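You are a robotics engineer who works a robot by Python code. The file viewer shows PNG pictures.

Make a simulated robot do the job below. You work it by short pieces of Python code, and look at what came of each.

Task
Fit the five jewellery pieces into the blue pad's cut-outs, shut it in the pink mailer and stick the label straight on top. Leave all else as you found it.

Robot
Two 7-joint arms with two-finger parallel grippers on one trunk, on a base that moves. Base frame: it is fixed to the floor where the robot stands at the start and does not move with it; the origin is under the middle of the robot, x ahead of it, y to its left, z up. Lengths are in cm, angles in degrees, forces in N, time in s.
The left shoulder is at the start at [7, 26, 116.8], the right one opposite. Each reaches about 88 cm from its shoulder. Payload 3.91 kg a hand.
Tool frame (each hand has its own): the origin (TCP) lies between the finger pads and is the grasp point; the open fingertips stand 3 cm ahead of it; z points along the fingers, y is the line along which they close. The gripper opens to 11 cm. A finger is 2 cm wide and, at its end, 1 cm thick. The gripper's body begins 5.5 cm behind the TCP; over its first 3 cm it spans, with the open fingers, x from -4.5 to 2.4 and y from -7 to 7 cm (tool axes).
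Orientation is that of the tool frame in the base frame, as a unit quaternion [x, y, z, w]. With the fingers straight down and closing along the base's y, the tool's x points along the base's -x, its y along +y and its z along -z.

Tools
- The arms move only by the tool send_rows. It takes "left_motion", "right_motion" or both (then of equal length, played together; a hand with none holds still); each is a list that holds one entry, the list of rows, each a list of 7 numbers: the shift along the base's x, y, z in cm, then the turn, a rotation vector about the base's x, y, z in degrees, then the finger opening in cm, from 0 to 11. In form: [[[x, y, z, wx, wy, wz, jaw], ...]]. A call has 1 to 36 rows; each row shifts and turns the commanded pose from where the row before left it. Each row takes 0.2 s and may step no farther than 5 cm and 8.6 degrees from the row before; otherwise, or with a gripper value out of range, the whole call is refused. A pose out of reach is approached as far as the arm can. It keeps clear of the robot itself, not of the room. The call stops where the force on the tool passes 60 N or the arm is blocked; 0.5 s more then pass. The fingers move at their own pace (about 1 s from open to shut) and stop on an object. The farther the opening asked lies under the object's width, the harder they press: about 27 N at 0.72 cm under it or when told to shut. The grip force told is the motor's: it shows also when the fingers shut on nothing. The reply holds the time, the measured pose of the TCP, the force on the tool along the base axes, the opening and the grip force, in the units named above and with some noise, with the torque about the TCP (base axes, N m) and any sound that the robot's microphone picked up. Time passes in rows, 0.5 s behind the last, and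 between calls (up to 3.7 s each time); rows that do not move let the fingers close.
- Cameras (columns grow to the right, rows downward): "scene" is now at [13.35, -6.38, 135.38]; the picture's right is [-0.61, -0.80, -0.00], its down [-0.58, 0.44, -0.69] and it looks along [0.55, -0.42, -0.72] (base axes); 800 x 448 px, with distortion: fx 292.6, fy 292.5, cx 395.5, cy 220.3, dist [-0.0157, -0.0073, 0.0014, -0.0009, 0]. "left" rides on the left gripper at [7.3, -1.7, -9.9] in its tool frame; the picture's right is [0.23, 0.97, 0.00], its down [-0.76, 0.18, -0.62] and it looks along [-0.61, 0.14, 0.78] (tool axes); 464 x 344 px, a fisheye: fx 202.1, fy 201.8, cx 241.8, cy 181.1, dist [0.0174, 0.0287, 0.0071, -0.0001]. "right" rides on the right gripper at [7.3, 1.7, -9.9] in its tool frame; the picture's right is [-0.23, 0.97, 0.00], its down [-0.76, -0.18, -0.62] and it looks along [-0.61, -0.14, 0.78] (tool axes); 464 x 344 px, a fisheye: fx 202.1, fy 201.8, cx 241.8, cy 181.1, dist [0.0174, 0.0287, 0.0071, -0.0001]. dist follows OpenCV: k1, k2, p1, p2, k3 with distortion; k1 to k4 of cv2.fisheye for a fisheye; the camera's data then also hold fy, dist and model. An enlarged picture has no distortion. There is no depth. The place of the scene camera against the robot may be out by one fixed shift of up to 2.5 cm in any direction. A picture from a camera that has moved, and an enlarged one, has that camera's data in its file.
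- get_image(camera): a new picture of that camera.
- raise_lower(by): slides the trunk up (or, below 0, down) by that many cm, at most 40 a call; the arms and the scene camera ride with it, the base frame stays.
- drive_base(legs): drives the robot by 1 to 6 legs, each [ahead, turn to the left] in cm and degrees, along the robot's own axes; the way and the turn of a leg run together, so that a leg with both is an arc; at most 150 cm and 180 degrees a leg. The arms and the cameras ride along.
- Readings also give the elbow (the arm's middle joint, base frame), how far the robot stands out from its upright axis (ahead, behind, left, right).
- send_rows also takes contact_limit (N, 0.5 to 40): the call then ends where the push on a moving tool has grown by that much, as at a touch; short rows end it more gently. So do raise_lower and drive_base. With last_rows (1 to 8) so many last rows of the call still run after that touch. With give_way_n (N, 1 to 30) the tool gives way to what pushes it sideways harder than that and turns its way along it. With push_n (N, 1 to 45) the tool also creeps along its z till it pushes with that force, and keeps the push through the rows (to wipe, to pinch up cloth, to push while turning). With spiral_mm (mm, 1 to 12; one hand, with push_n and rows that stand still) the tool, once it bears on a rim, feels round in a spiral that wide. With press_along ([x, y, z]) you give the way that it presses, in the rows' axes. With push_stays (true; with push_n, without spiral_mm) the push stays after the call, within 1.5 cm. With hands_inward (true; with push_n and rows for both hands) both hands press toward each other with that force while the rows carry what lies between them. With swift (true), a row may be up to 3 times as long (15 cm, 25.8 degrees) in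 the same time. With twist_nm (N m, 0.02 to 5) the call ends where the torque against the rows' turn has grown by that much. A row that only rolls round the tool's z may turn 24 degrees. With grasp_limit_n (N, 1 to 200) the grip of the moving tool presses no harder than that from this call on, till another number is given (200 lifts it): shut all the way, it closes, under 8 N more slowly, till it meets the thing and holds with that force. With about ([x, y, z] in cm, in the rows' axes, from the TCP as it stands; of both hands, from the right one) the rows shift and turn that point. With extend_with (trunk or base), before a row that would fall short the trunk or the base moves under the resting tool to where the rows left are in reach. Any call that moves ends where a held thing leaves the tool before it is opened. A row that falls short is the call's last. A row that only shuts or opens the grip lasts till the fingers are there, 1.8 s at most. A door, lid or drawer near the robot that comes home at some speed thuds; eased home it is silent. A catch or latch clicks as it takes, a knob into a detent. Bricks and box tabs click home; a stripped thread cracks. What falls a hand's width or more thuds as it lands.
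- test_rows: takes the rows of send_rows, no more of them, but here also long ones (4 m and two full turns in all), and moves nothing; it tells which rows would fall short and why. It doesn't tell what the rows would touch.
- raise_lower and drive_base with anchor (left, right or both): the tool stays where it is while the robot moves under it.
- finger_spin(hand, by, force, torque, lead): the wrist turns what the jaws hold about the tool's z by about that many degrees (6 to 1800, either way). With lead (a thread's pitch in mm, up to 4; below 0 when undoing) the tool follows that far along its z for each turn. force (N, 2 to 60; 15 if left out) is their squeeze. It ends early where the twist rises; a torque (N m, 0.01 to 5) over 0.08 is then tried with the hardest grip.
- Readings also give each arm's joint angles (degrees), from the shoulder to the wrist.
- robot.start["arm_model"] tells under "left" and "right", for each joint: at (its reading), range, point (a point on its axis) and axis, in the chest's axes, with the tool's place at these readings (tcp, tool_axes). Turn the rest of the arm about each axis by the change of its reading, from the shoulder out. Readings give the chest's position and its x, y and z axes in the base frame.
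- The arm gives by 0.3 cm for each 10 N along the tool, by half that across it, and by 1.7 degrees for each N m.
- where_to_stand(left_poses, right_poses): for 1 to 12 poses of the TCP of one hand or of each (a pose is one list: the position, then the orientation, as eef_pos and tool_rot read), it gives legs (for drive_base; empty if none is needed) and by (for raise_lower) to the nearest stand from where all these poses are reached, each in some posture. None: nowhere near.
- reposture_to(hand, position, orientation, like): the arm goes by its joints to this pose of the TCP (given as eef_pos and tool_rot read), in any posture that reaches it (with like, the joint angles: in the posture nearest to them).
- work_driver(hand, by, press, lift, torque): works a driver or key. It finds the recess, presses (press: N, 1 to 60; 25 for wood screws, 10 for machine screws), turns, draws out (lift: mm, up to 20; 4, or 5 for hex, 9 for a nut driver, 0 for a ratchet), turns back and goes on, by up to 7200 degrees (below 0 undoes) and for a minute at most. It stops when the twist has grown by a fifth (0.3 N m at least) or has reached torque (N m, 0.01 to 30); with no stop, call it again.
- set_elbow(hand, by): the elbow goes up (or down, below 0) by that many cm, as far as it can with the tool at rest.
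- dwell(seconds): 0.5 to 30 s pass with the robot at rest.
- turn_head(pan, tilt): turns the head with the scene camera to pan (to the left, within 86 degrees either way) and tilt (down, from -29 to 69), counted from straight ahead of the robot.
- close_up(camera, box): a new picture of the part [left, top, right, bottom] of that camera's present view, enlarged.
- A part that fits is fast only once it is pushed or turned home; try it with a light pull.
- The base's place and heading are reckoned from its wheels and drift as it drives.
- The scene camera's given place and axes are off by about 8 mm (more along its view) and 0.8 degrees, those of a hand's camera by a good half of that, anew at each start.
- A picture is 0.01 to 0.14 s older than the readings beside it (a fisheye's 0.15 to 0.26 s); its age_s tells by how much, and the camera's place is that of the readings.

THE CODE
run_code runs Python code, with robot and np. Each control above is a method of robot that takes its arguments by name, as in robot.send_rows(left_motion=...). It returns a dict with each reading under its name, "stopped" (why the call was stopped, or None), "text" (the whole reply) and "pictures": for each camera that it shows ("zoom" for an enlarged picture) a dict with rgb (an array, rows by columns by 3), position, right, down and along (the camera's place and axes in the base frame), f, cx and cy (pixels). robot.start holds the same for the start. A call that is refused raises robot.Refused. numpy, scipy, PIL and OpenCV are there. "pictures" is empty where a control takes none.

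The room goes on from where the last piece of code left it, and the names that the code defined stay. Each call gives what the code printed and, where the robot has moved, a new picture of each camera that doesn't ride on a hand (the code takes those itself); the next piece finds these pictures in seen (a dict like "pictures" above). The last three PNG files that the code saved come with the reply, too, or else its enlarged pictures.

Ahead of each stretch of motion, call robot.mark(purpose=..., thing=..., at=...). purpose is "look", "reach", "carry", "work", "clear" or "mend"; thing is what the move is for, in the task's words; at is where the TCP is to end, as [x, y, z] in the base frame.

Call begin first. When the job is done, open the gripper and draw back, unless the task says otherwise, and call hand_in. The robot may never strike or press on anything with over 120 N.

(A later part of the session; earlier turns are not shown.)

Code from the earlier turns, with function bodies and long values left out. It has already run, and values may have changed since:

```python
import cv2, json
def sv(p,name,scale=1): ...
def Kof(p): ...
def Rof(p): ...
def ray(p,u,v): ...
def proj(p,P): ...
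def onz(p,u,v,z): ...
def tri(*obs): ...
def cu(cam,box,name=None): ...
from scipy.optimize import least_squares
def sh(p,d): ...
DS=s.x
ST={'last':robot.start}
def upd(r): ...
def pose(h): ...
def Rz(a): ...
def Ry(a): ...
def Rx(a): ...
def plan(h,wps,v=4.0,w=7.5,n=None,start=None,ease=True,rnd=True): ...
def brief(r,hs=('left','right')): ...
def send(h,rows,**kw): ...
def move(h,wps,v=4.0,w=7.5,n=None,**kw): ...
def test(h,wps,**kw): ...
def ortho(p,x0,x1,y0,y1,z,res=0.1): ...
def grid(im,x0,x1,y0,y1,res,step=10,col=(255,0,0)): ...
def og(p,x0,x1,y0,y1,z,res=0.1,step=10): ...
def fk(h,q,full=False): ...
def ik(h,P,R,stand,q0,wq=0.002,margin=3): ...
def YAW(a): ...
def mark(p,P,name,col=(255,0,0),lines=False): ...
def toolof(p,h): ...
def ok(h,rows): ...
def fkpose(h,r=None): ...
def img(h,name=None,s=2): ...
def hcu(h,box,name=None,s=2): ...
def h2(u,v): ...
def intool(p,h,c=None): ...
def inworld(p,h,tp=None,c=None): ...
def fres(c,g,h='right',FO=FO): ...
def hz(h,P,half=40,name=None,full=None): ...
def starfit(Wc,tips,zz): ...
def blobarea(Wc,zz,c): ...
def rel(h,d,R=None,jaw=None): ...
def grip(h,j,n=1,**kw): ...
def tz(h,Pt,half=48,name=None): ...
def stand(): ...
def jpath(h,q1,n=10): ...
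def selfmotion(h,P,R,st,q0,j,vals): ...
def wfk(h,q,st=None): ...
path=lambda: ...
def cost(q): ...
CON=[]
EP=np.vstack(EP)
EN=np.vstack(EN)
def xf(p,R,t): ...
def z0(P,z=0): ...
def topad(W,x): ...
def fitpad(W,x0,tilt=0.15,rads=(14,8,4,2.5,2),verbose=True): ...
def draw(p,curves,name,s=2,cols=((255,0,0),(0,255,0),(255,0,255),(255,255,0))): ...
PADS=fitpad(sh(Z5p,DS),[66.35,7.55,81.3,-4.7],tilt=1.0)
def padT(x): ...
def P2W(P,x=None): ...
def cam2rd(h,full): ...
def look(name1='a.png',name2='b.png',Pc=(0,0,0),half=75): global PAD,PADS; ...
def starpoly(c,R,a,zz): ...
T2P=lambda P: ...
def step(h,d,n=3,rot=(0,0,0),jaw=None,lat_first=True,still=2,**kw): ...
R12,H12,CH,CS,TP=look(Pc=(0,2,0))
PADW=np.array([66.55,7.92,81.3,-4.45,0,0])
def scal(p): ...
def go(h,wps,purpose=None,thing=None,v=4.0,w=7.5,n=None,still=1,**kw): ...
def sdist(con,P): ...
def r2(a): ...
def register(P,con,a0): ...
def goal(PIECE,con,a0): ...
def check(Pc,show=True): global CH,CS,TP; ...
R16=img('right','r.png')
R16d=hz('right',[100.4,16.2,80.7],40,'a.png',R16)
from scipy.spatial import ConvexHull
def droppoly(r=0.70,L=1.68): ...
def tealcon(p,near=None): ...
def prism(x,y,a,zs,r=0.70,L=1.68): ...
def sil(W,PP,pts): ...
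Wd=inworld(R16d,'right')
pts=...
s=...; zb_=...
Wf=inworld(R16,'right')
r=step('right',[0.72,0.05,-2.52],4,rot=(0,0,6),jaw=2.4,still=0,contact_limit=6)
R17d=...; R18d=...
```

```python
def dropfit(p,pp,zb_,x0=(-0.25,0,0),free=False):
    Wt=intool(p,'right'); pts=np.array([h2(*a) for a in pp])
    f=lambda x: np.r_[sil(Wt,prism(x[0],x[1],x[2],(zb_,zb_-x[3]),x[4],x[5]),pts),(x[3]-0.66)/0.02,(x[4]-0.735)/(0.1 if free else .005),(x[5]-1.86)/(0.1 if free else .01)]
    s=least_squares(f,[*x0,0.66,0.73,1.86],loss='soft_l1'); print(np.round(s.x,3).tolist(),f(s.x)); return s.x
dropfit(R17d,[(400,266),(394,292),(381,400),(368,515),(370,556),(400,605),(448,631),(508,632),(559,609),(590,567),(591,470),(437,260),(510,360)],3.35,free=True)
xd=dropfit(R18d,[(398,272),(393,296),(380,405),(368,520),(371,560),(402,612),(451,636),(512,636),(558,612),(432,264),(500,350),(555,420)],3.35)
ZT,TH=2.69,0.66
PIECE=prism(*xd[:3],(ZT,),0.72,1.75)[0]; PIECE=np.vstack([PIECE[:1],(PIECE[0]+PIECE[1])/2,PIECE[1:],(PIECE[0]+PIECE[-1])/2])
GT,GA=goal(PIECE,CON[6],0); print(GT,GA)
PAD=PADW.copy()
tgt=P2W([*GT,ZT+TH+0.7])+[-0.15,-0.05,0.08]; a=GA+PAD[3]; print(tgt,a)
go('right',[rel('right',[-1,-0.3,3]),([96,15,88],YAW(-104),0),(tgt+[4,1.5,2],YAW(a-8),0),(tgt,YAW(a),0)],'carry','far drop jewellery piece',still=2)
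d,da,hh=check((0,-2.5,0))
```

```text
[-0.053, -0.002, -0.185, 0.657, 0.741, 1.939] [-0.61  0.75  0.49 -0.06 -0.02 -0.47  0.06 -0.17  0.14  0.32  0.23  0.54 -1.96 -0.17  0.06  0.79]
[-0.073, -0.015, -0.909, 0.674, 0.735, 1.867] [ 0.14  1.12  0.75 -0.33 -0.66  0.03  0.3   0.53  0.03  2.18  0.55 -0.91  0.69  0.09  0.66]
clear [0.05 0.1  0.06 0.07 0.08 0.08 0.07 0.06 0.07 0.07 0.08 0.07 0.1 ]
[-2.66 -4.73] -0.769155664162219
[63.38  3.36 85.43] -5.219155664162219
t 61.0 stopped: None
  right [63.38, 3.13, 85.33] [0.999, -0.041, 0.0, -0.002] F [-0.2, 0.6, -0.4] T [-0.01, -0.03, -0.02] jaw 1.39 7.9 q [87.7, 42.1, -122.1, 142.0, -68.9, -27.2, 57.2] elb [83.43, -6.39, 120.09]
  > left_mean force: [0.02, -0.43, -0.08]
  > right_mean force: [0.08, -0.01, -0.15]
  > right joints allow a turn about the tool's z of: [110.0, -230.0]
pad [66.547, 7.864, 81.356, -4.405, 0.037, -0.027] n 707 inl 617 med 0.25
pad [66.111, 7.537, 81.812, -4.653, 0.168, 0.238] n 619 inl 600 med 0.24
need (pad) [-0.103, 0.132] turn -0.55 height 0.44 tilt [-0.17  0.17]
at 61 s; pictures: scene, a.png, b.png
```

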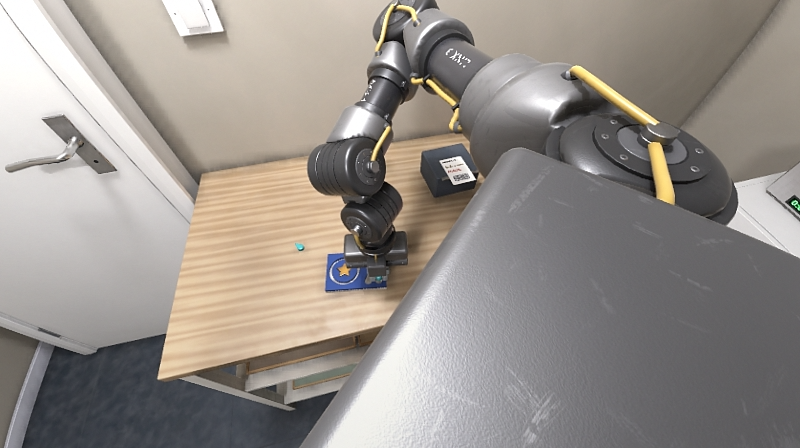

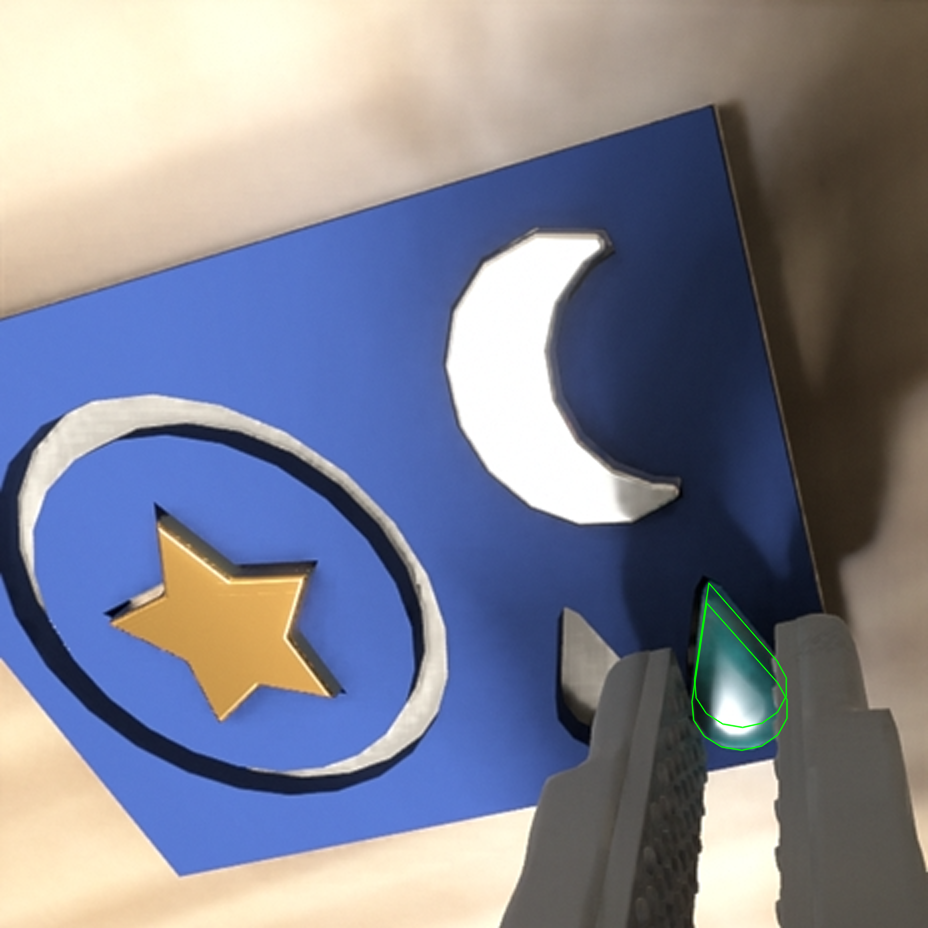

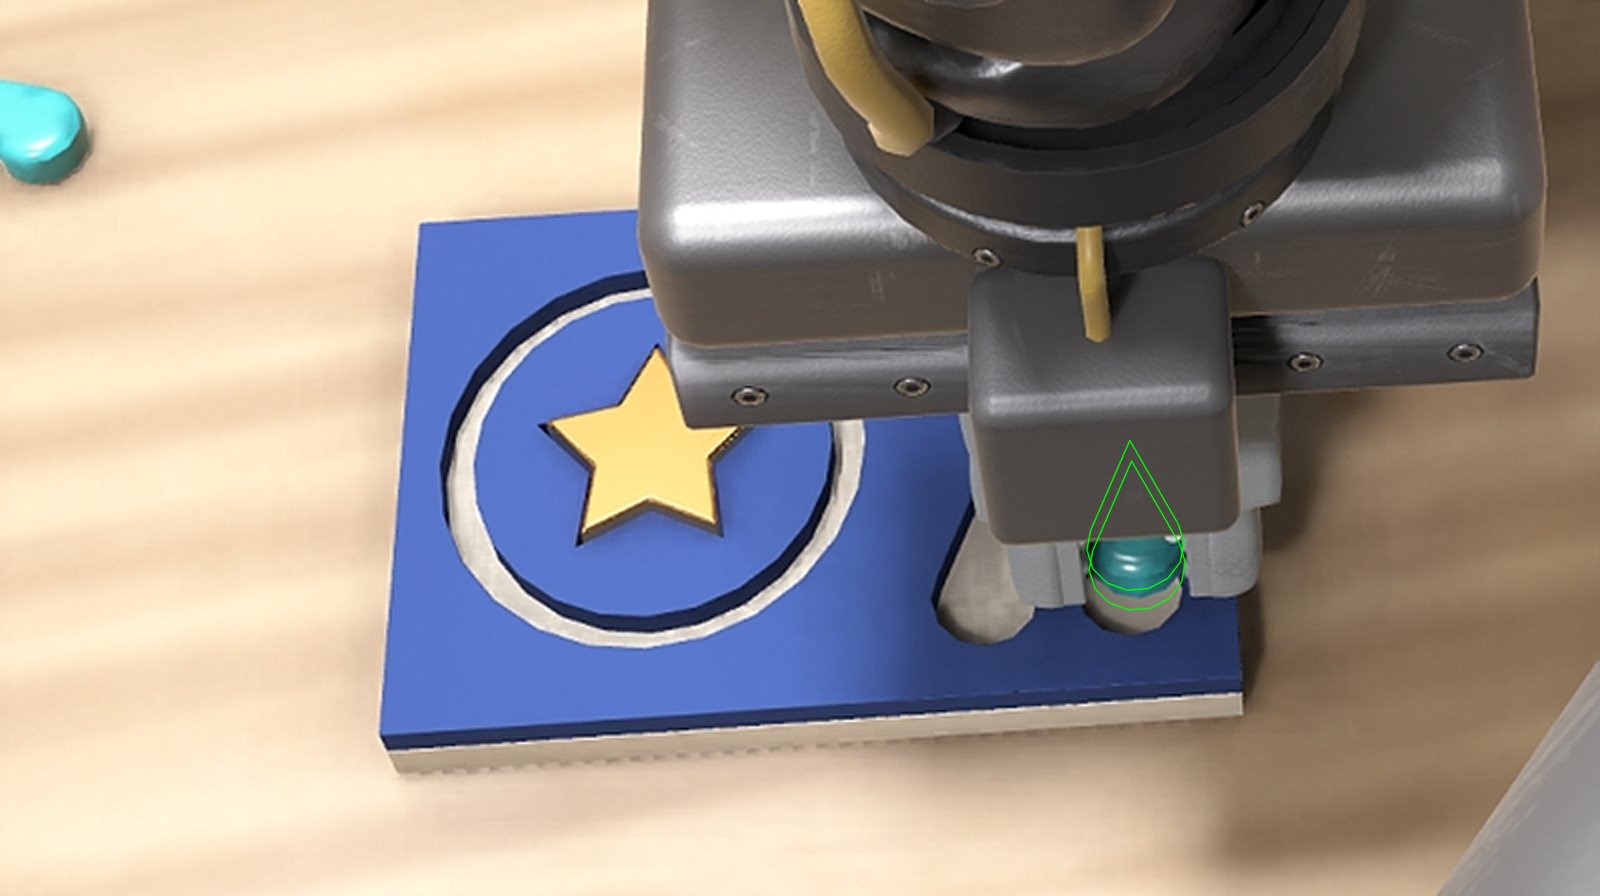

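```python
EP0,EN0=EP.copy(),EN.copy(); EI=np.concatenate([np.full(len(c[::10]),i) for i,c in enumerate(CON)])
def use(ids):
    global EP,EN; k=np.isin(EI,ids); EP,EN=EP0[k],EN0[k]
use([0,1,2,5])
d,da,hh=check((0,-1,0),False)
def fing():
    j=ST['last']['right_gripper_width']/2+0.064
    return [T2P(np.array([[.973,s_*j,3],[-.973,s_*j,3],[-.973,s_*j,1],[.973,s_*j,1]])) for s_ in (1,-1)]
Zs=topad(sh(cu('scene',[345,255,410,300]),DS),PADS)
draw(Zs,[fing(),[T2P(PIECE),T2P(PIECE+[0,0,TH])]],'b.png')
R19d=tz('right',[0.2,0,2.9],40); draw(intool(R19d,'right'),[[],[PIECE,PIECE+[0,0,TH]]],'a.png'); sv(R19d,'c.png',2)
```

```text
pad [66.548, 7.868, 81.348, -4.395, 0.001, 0.042] n 636 inl 588 med 0.24
pad [65.836, 7.531, 82.116, -5.168, -1.351, -2.491] n 419 inl 359 med 0.26
need (pad) [-0.102, 0.135] turn -0.54 height 0.45 tilt [-0.11  0.21]
at 61 s; pictures: b.png, a.png, c.png
```

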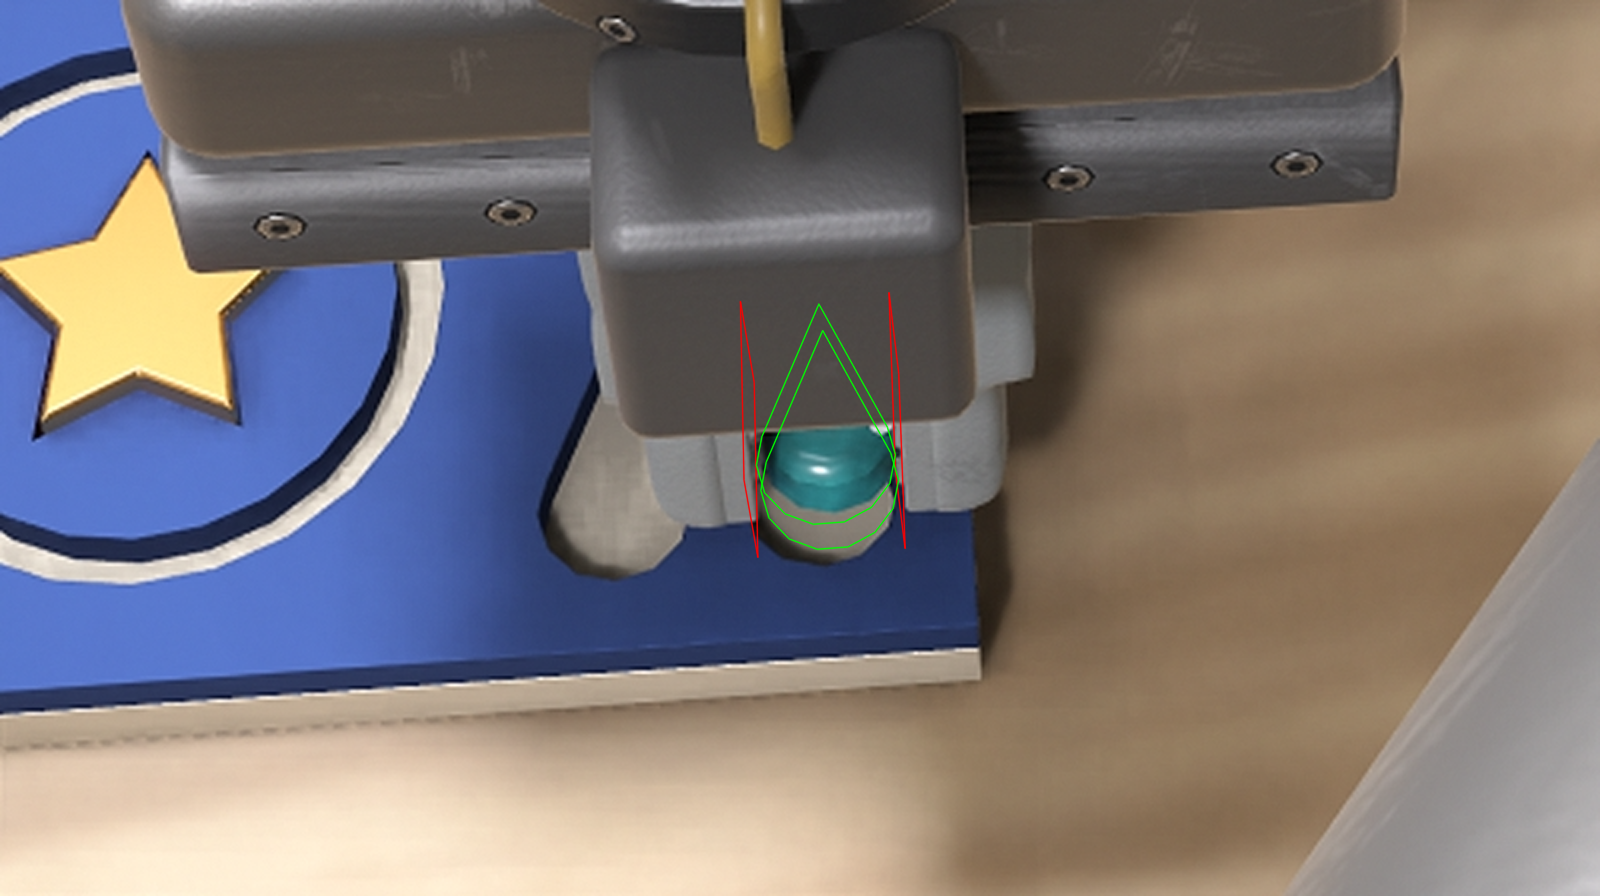

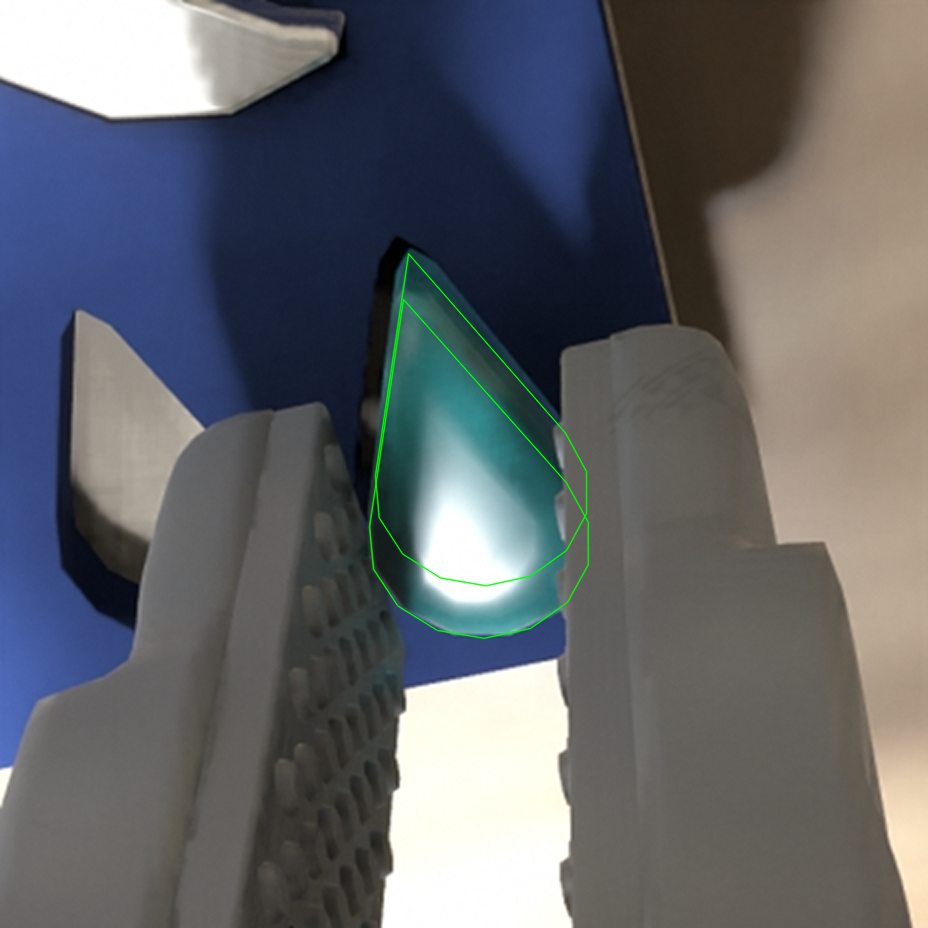

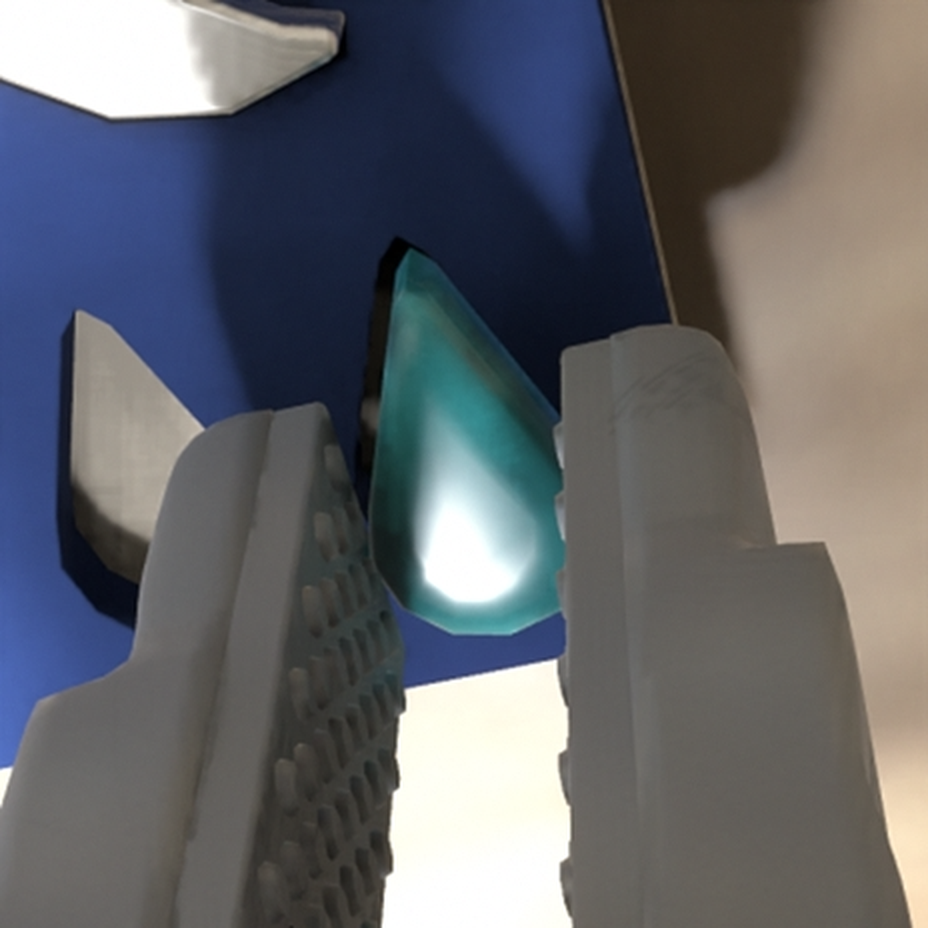

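```python
PADS0=np.array([66.08,7.55,81.87,-4.66,0,0])
def look(Pc=(0,0,0),half=75):
    global PAD,PADS
    full=img('right'); Hh=hz('right',P2W(Pc),half,None,full); PAD=fitpad(inworld(Hh,'right'),PAD,rads=(14,8,4,3,2))
    Zs=cu('scene',[310,238,400,302]); PADS=fitpad(sh(Zs,DS),PADS0,tilt=0.05,rads=(3,2.5,2))
    t,R=toolof(full,'right'); pt,pR=padT(PAD); tp=(pR.inv().apply(t-pt),pR.inv()*R)
    return full,Hh,topad(inworld(Hh,'right'),PAD),topad(sh(Zs,DS),PADS),tp
robot.mark(purpose='carry',thing='far drop jewellery piece',at=[63.3,3.3,84.4])
step('right',[-0.12,0.12,-0.32],2,rot=(0,0,da))
d,da,hh=check((-1,-2.5,0),False)
draw(CS,[fing(),[T2P(PIECE),T2P(PIECE+[0,0,TH])],[z0(CON[6])]],'b.png'); draw(CH,[[z0(c) for c in CON]],'a.png')
```

```text
t 61.9 stopped: None
  right [63.39, 3.32, 85.06] [0.999, -0.047, -0.001, -0.002] F [0.3, 0.2, -0.2] T [-0.03, -0.01, 0.01] jaw 1.39 7.8 q [87.3, 41.8, -122.1, 141.6, -68.8, -27.5, 57.8] elb [83.6, -6.44, 119.8]
  > left_mean force: [-0.25, 0.03, 0.39]
  > right_mean force: [-0.11, 0.17, 0.23]
  > right joints allow a turn about the tool's z of: [110.0, -230.0]
pad [66.51, 7.88, 81.244, -4.421, 0.121, -0.1] n 471 inl 453 med 0.25
pad [66.125, 7.524, 81.785, -4.706, 0.011, 0.02] n 502 inl 497 med 0.24
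need (pad) [-0.003, -0.023] turn 0.22 height 0.27 tilt [-0.15  0.13]
at 62 s; pictures: scene, b.png, a.png
```

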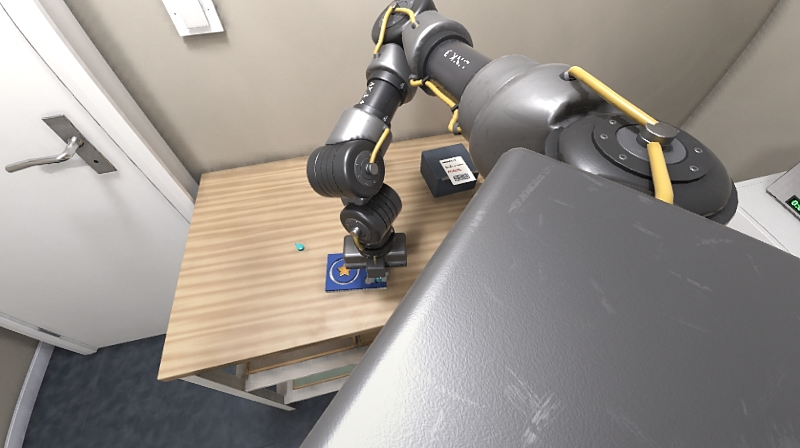

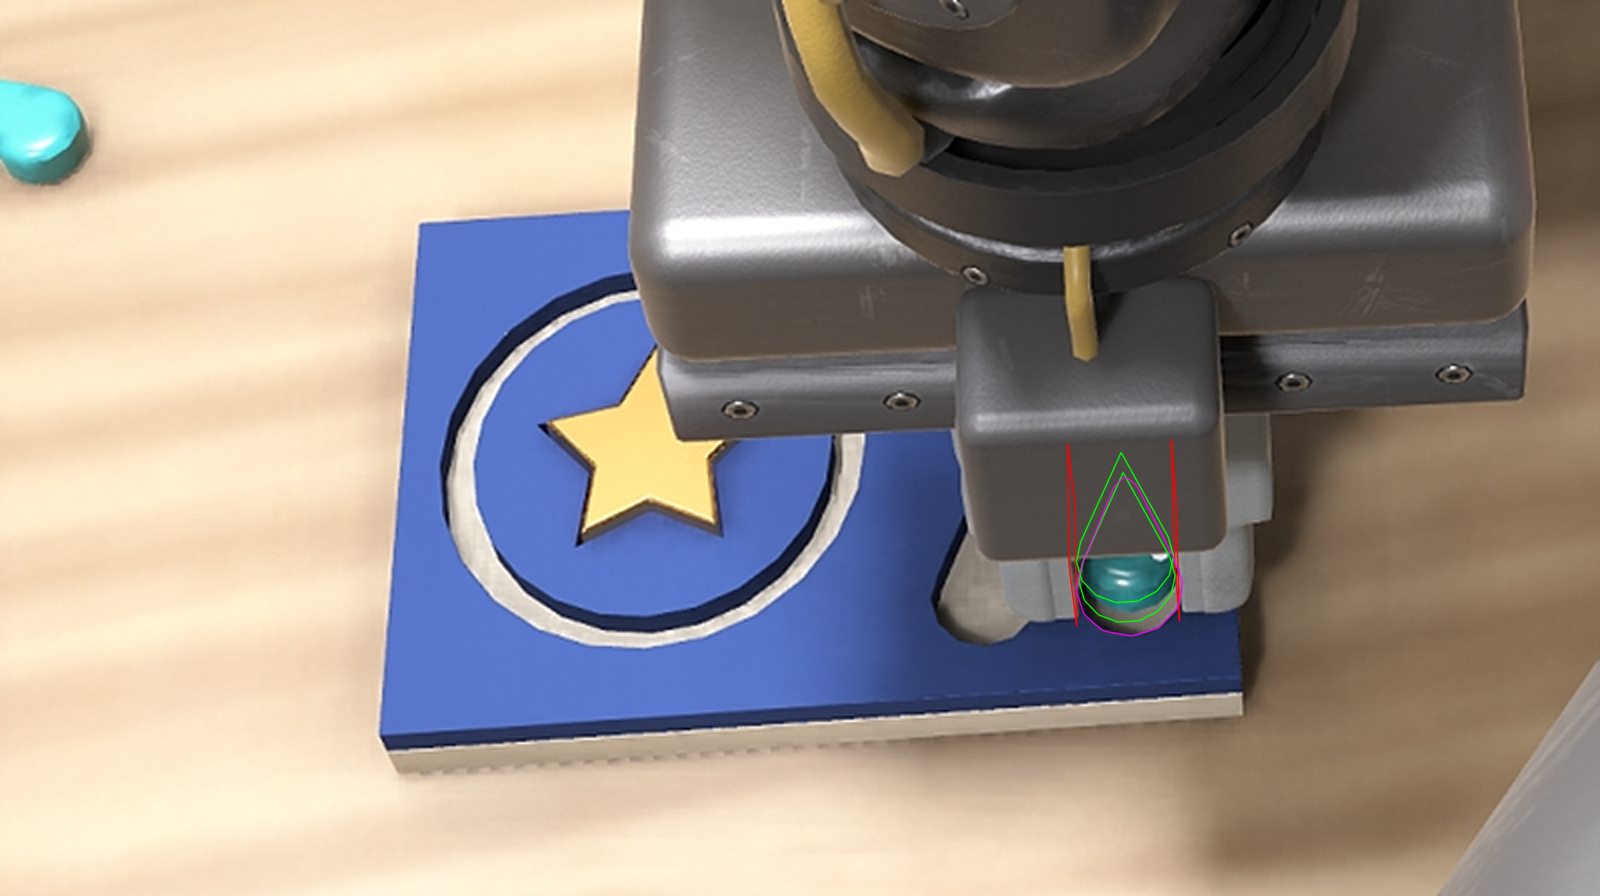

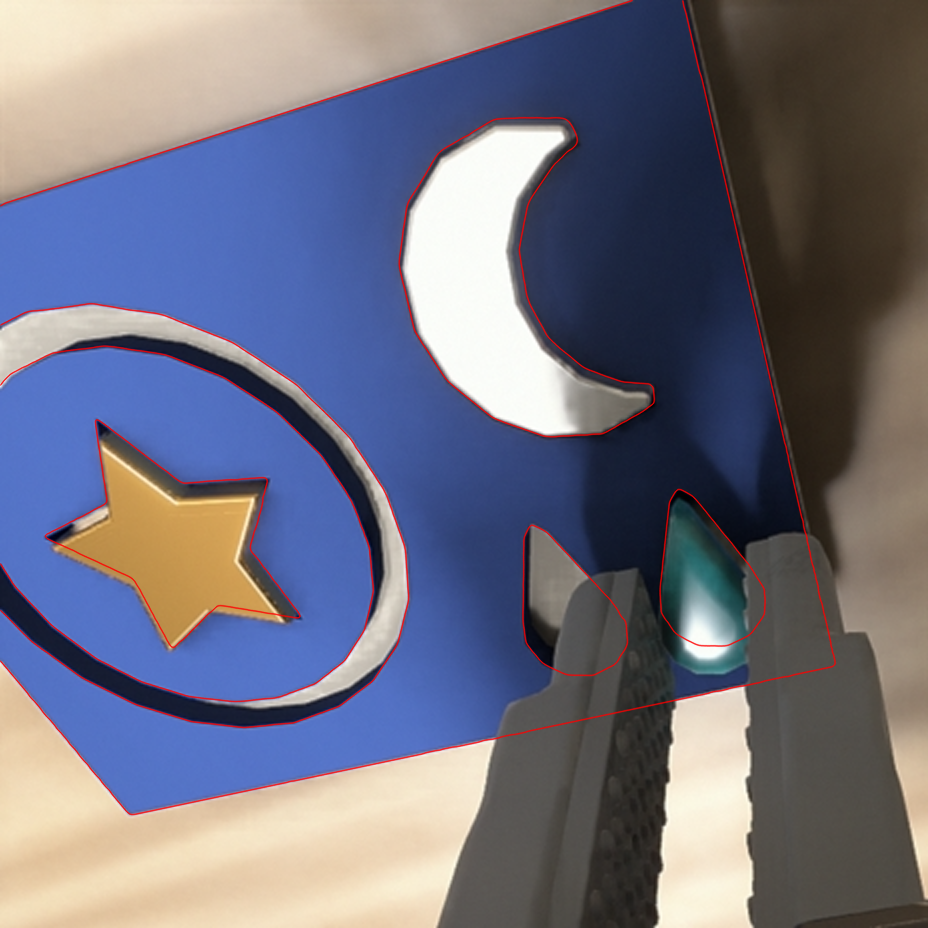

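```python
step('right',[-0.03,-0.02,-0.72],6,rot=(0,0,da),still=0,contact_limit=2.5)
d,da,hh=check((-1,-2.5,0),False)
draw(CS,[[],[],[z0(CON[6])]],'b.png'); draw(CH,[[z0(CON[6])],[T2P(PIECE)]],'a.png')
```

```text
t 63.9 stopped: stopped in row 6 (right hand): the force on the tool changed by as much as was asked; the commanded pose now lies on the row's line, as far along as the tool got
  right [63.28, 3.22, 84.31] [0.999, -0.047, -0.001, 0.0] F [-0.2, 0.0, 0.1] T [0.01, 0.0, 0.03] jaw 1.39 7.7 q [86.2, 41.8, -122.2, 140.7, -68.5, -28.2, 56.9] elb [83.43, -6.38, 119.49]
  > right joints allow a turn about the tool's z of: [110.0, -230.0]
  > stopped in row 6 (right hand): the force on the tool changed by as much as was asked; the commanded pose now lies on the row's line, as far along as the tool got
pad [66.606, 7.77, 81.283, -4.368, 0.048, -0.123] n 433 inl 422 med 0.23
pad [66.141, 7.459, 81.775, -4.569, 0.011, 0.02] n 495 inl 490 med 0.25
need (pad) [-0.003, -0.025] turn 0.36 height -0.36 tilt [-0.17 -0.02]
at 64 s; pictures: scene, b.png, a.png
```

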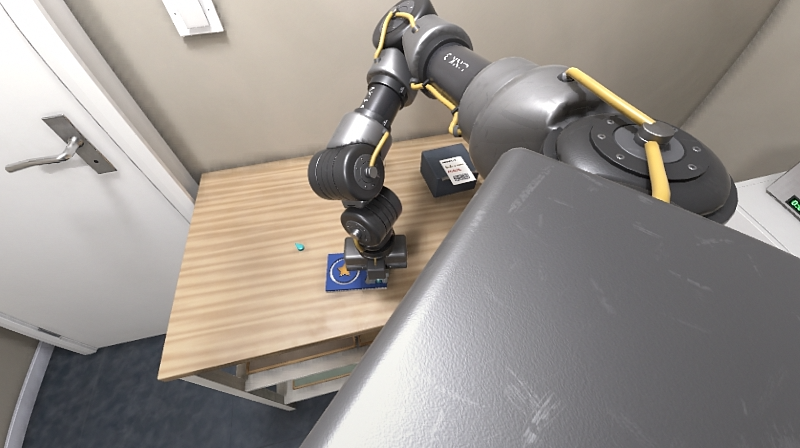

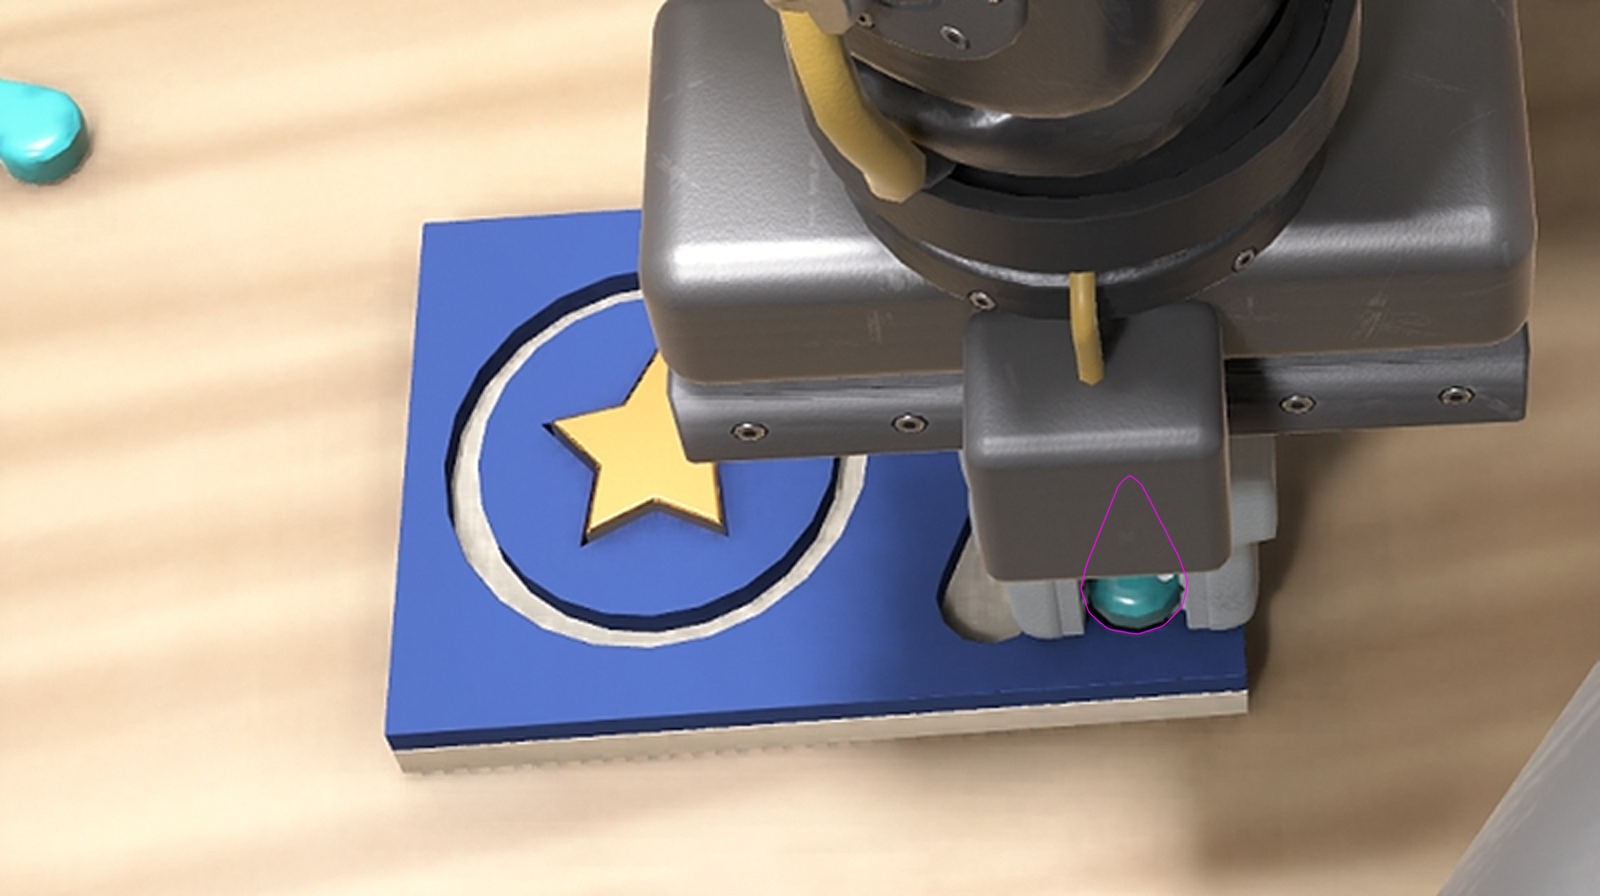

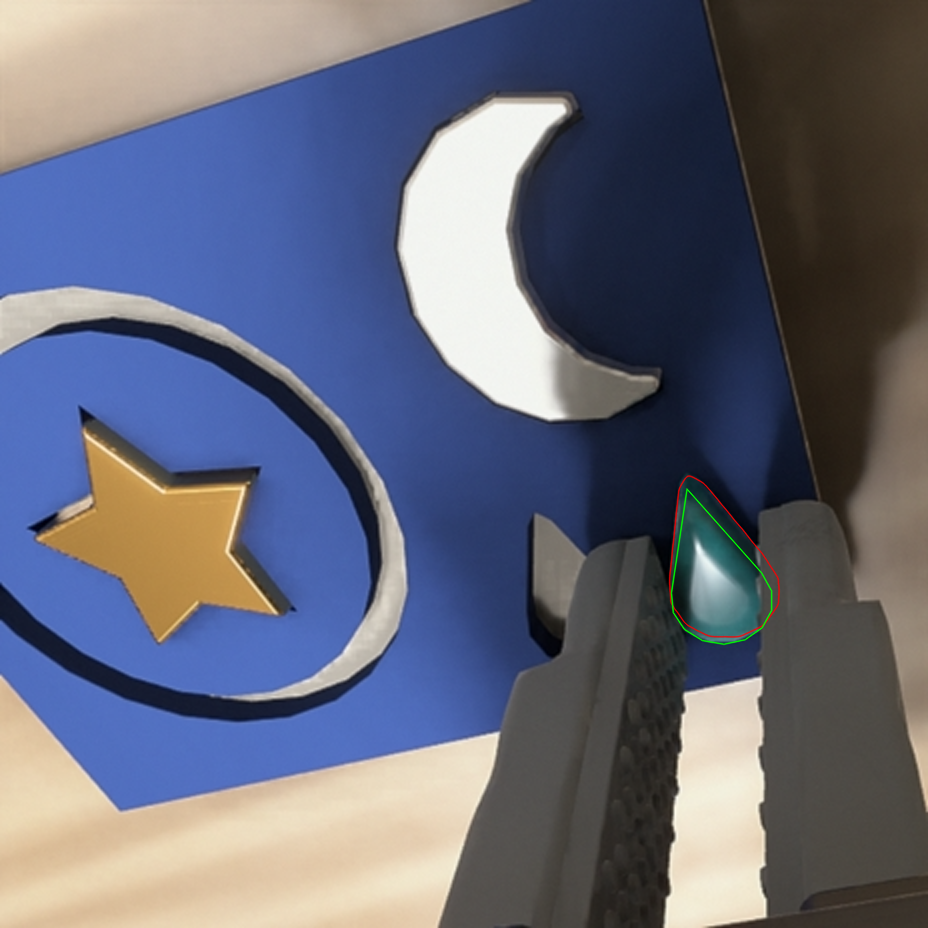

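```python
robot.mark(purpose='clear',thing='far drop jewellery piece',at=[63.3,3.2,84.4])
send('right',[[0,0,0.06,0,0,0,2.0]])
go('right',[rel('right',[0.3,0.2,1.6]),([68,9,87.5],YAW(20),2.5),([74.6,20.3,85.8],YAW(52),2.8)],'reach','near drop jewellery piece')
R20=img('right'); R20d=hz('right',[75,20.5,80.5],40,'a.png',R20)
Z10p=cu('scene',[310,238,400,302],'b.png'); print(toolof(R20d,'right')[0],fkpose('right')[0])
```

```text
t 65.2 stopped: None
  right [63.47, 3.32, 84.39] [0.999, -0.047, -0.001, 0.0] F [0.6, -0.5, 0.2] T [0.0, -0.01, -0.03] jaw 1.97 0.1 q [86.3, 41.9, -122.1, 140.6, -68.5, -28.0, 56.8] elb [83.39, -6.44, 119.25]
  > right joints allow a turn about the tool's z of: [110.0, -230.0]
t 67.9 stopped: None
  right [74.56, 20.32, 85.87] [0.897, 0.441, -0.001, -0.003] F [-0.5, -1.0, -0.2] T [0.0, 0.0, 0.03] jaw 2.88 0.0 q [91.7, 31.9, -115.9, 101.1, -64.8, -3.1, -27.0] elb [81.97, 0.24, 122.54]
  > right joints allow a turn about the tool's z of: [200.0, -150.0]
[74.58 20.28 85.84] [74.49 20.48 85.73]
at 68 s; pictures: scene, a.png, b.png
```

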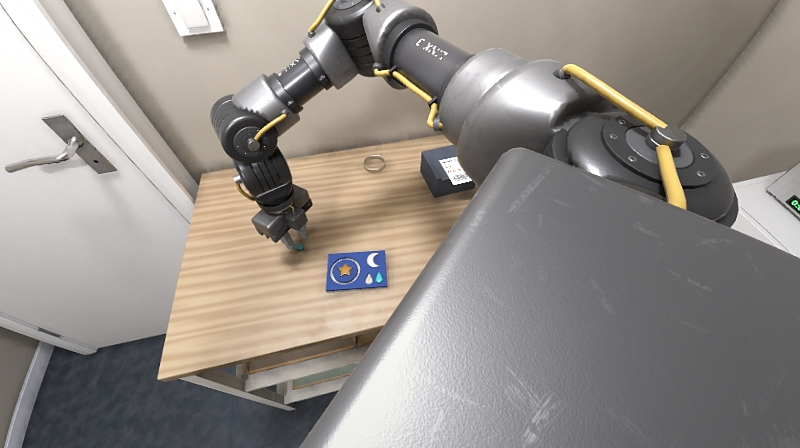

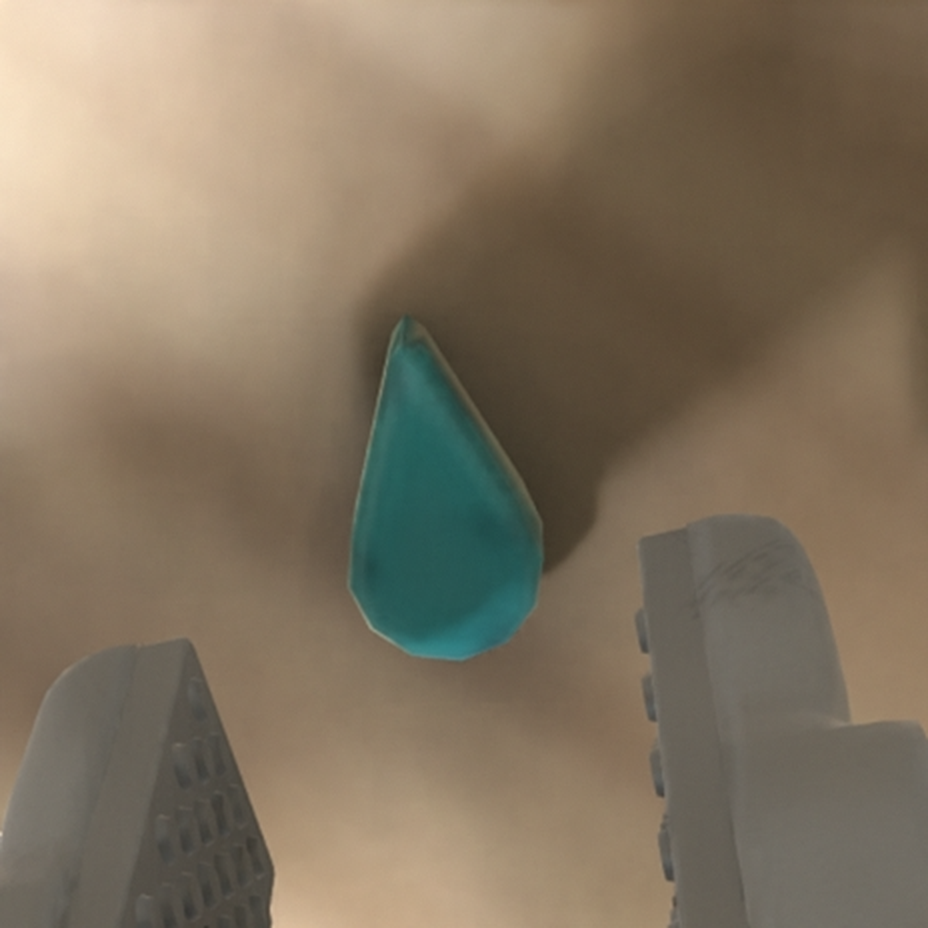

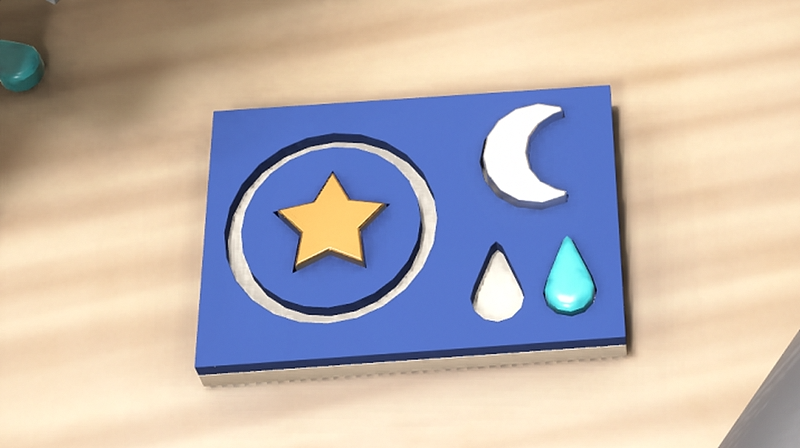

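```python
xd=dropfit(R20d,[(393,335),(388,356),(368,470),(352,550),(348,587),(369,630),(411,657),(463,661),(510,642),(538,604),(543,560),(543,525),(524,482),(470,403),(421,325)],5.85,(0.3,0,0))
R_=toolof(R20d,'right')[1]; dd=R_.apply([xd[0]+0.3,xd[1],5.85])-R_.apply([0,0,3.44]); print(dd)
robot.mark(purpose='reach',thing='near drop jewellery piece',at=[round(float(v),1) for v in pose('right')[0]+dd])
r=step('right',dd,4,rot=(0,0,-xd[2]),jaw=2.3,still=0)
grip('right',0,grasp_limit_n=10)
R21d=tz('right',[0.2,0,2.9],40,'b.png'); Zg=cu('scene',[265,222,335,272],'c.png')
PADS0=fitpad(sh(Z10p,DS),PADS,tilt=0.05,rads=(5,3,2))
```

```text
[-0.024, -0.046, 3.592, 0.688, 0.742, 1.866] [ 0.84  1.06 -1.19 -0.19  1.61  0.8   0.58  0.09  0.3  -0.26  0.04  0.63  0.33  0.31  2.08  1.4   1.48  0.58]
[ 0.11  0.26 -2.41]
t 69.2 stopped: None
  right [74.64, 20.39, 83.42] [0.912, 0.411, -0.002, -0.003] F [-0.1, -0.2, 0.9] T [-0.02, 0.01, 0.03] jaw 2.27 0.1 q [89.7, 31.0, -117.7, 98.8, -62.2, -4.1, -24.6] elb [81.6, 0.66, 121.04]
  > right joints allow a turn about the tool's z of: [200.0, -150.0]
t 70.8 stopped: None
  right [74.66, 20.41, 83.37] [0.912, 0.411, 0.0, -0.001] F [-1.0, 0.6, 0.7] T [0.0, -0.02, -0.01] jaw 1.42 8.0 q [89.7, 30.8, -117.7, 98.8, -62.3, -4.4, -24.4] elb [81.6, 0.65, 120.97]
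  > left_mean force: [0.18, -0.1, -0.06]
  > right_mean force: [-0.13, -0.23, 0.15]
  > right joints allow a turn about the tool's z of: [200.0, -150.0]
pad [66.1, 7.379, 81.86, -4.416, -0.005, 0.073] n 800 inl 786 med 0.24
at 71 s; pictures: scene, b.png, c.png
```

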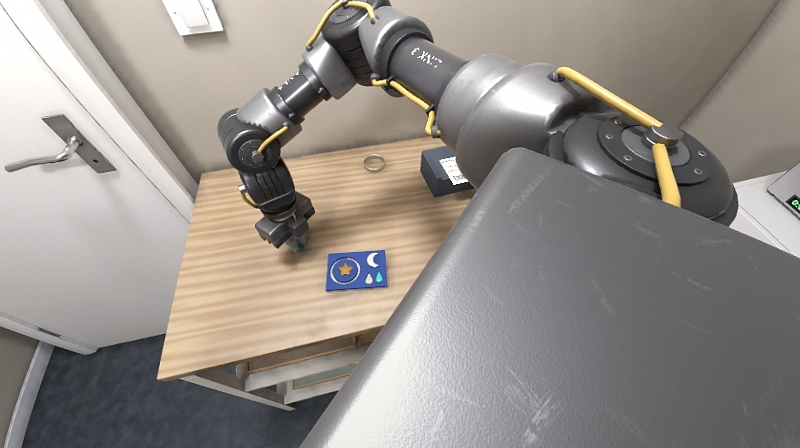

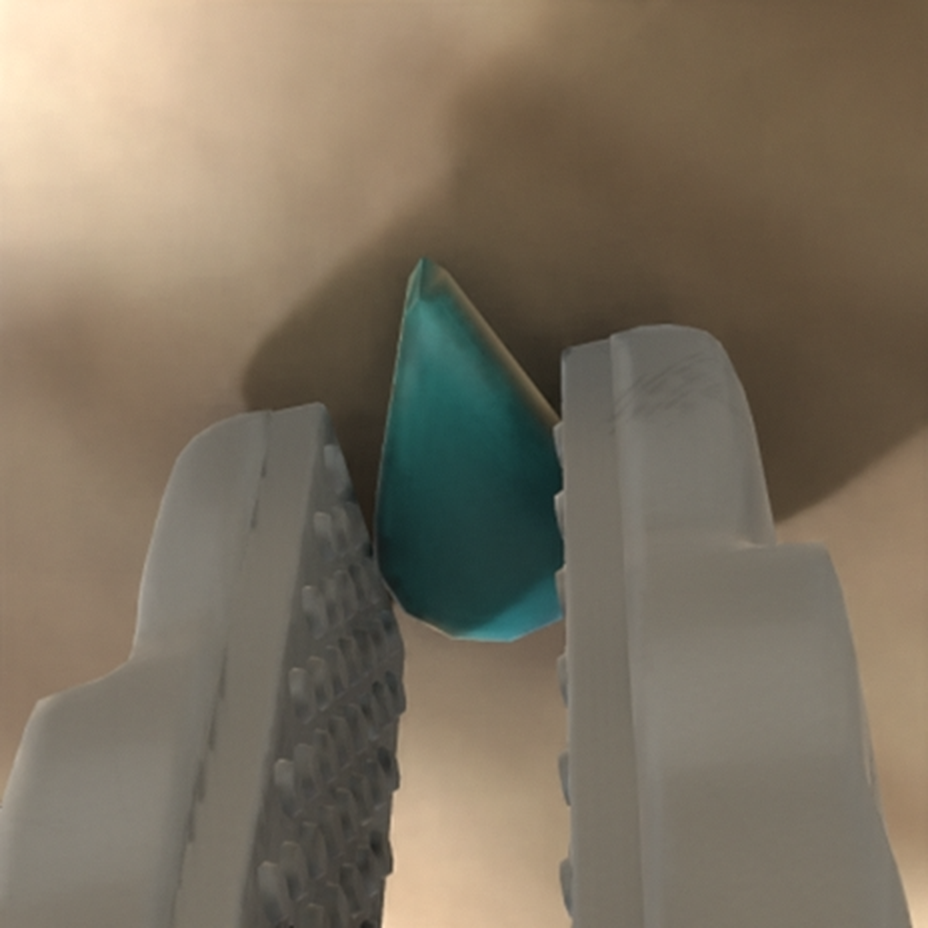

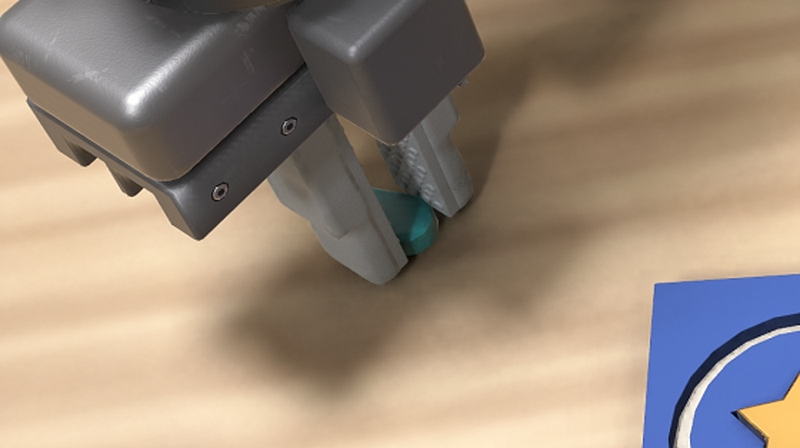

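```python
xd=dropfit(R21d,[(409,277),(403,303),(390,410),(375,524),(378,566),(408,614),(455,640),(515,641),(560,619),(444,269),(505,352),(555,419)],3.38)
ZT,TH=2.72,0.66
PIECE=prism(*xd[:3],(ZT,),0.72,1.75)[0]; PIECE=np.vstack([PIECE[:1],(PIECE[0]+PIECE[1])/2,PIECE[1:],(PIECE[0]+PIECE[-1])/2])
GT,GA=goal(PIECE,CON[5],0); print(GT,GA)
PADW=np.array([66.56,7.72,81.3,-4.2,0,0]); PAD=PADW.copy()
tgt=P2W([*GT,ZT+TH+0.5])+[-0.12,0,0.08]; a=GA+PAD[3]; print(tgt,a)
go('right',[rel('right',[-0.3,-0.5,2.5]),([72,16.5,87.3],YAW(36),0),(tgt+[1,1.5,1.5],YAW(a+5),0),(tgt,YAW(a),0)],'carry','near drop jewellery piece',v=3.3,still=2)
d,da,hh=check((-1,-1.5,0),False)
draw(CS,[fing(),[T2P(PIECE),T2P(PIECE+[0,0,TH])],[z0(CON[5])]],'b.png'); draw(CH,[[z0(c) for c in CON],[T2P(PIECE)]],'a.png')
```

```text
[-0.138, 0.013, -0.051, 0.668, 0.735, 1.866] [ 0.22  1.32  0.04 -0.02 -0.53 -0.51  0.57  0.63 -0.07  2.84  0.32 -1.41  0.42 -0.09  0.59]
clear [0.05 0.1  0.07 0.07 0.08 0.07 0.07 0.07 0.07 0.07 0.08 0.07 0.1 ]
[-2.6  -2.53] 0.14044869867730642
[63.66  5.39 85.26] -4.059551301322694
t 73.1 stopped: None
  right [63.63, 5.46, 85.12] [0.999, -0.036, -0.002, -0.001] F [0.4, 1.0, -0.4] T [-0.01, 0.02, -0.01] jaw 1.42 8.3 q [86.8, 40.1, -119.0, 138.8, -70.1, -24.5, 56.4] elb [83.14, -5.22, 119.64]
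  > left_mean force: [0.04, 0.04, -0.17]
  > right_mean force: [-0.63, 0.19, -0.1]
  > right joints allow a turn about the tool's z of: [110.0, -230.0]
pad [66.507, 7.601, 81.171, -4.468, -0.037, -0.053] n 504 inl 476 med 0.23
pad [66.077, 7.359, 81.904, -4.568, 0.007, 0.001] n 390 inl 387 med 0.24
need (pad) [0.052, -0.098] turn -0.2 height 0.41 tilt [-0.2   0.17]
at 73 s; pictures: scene, b.png, a.png
```

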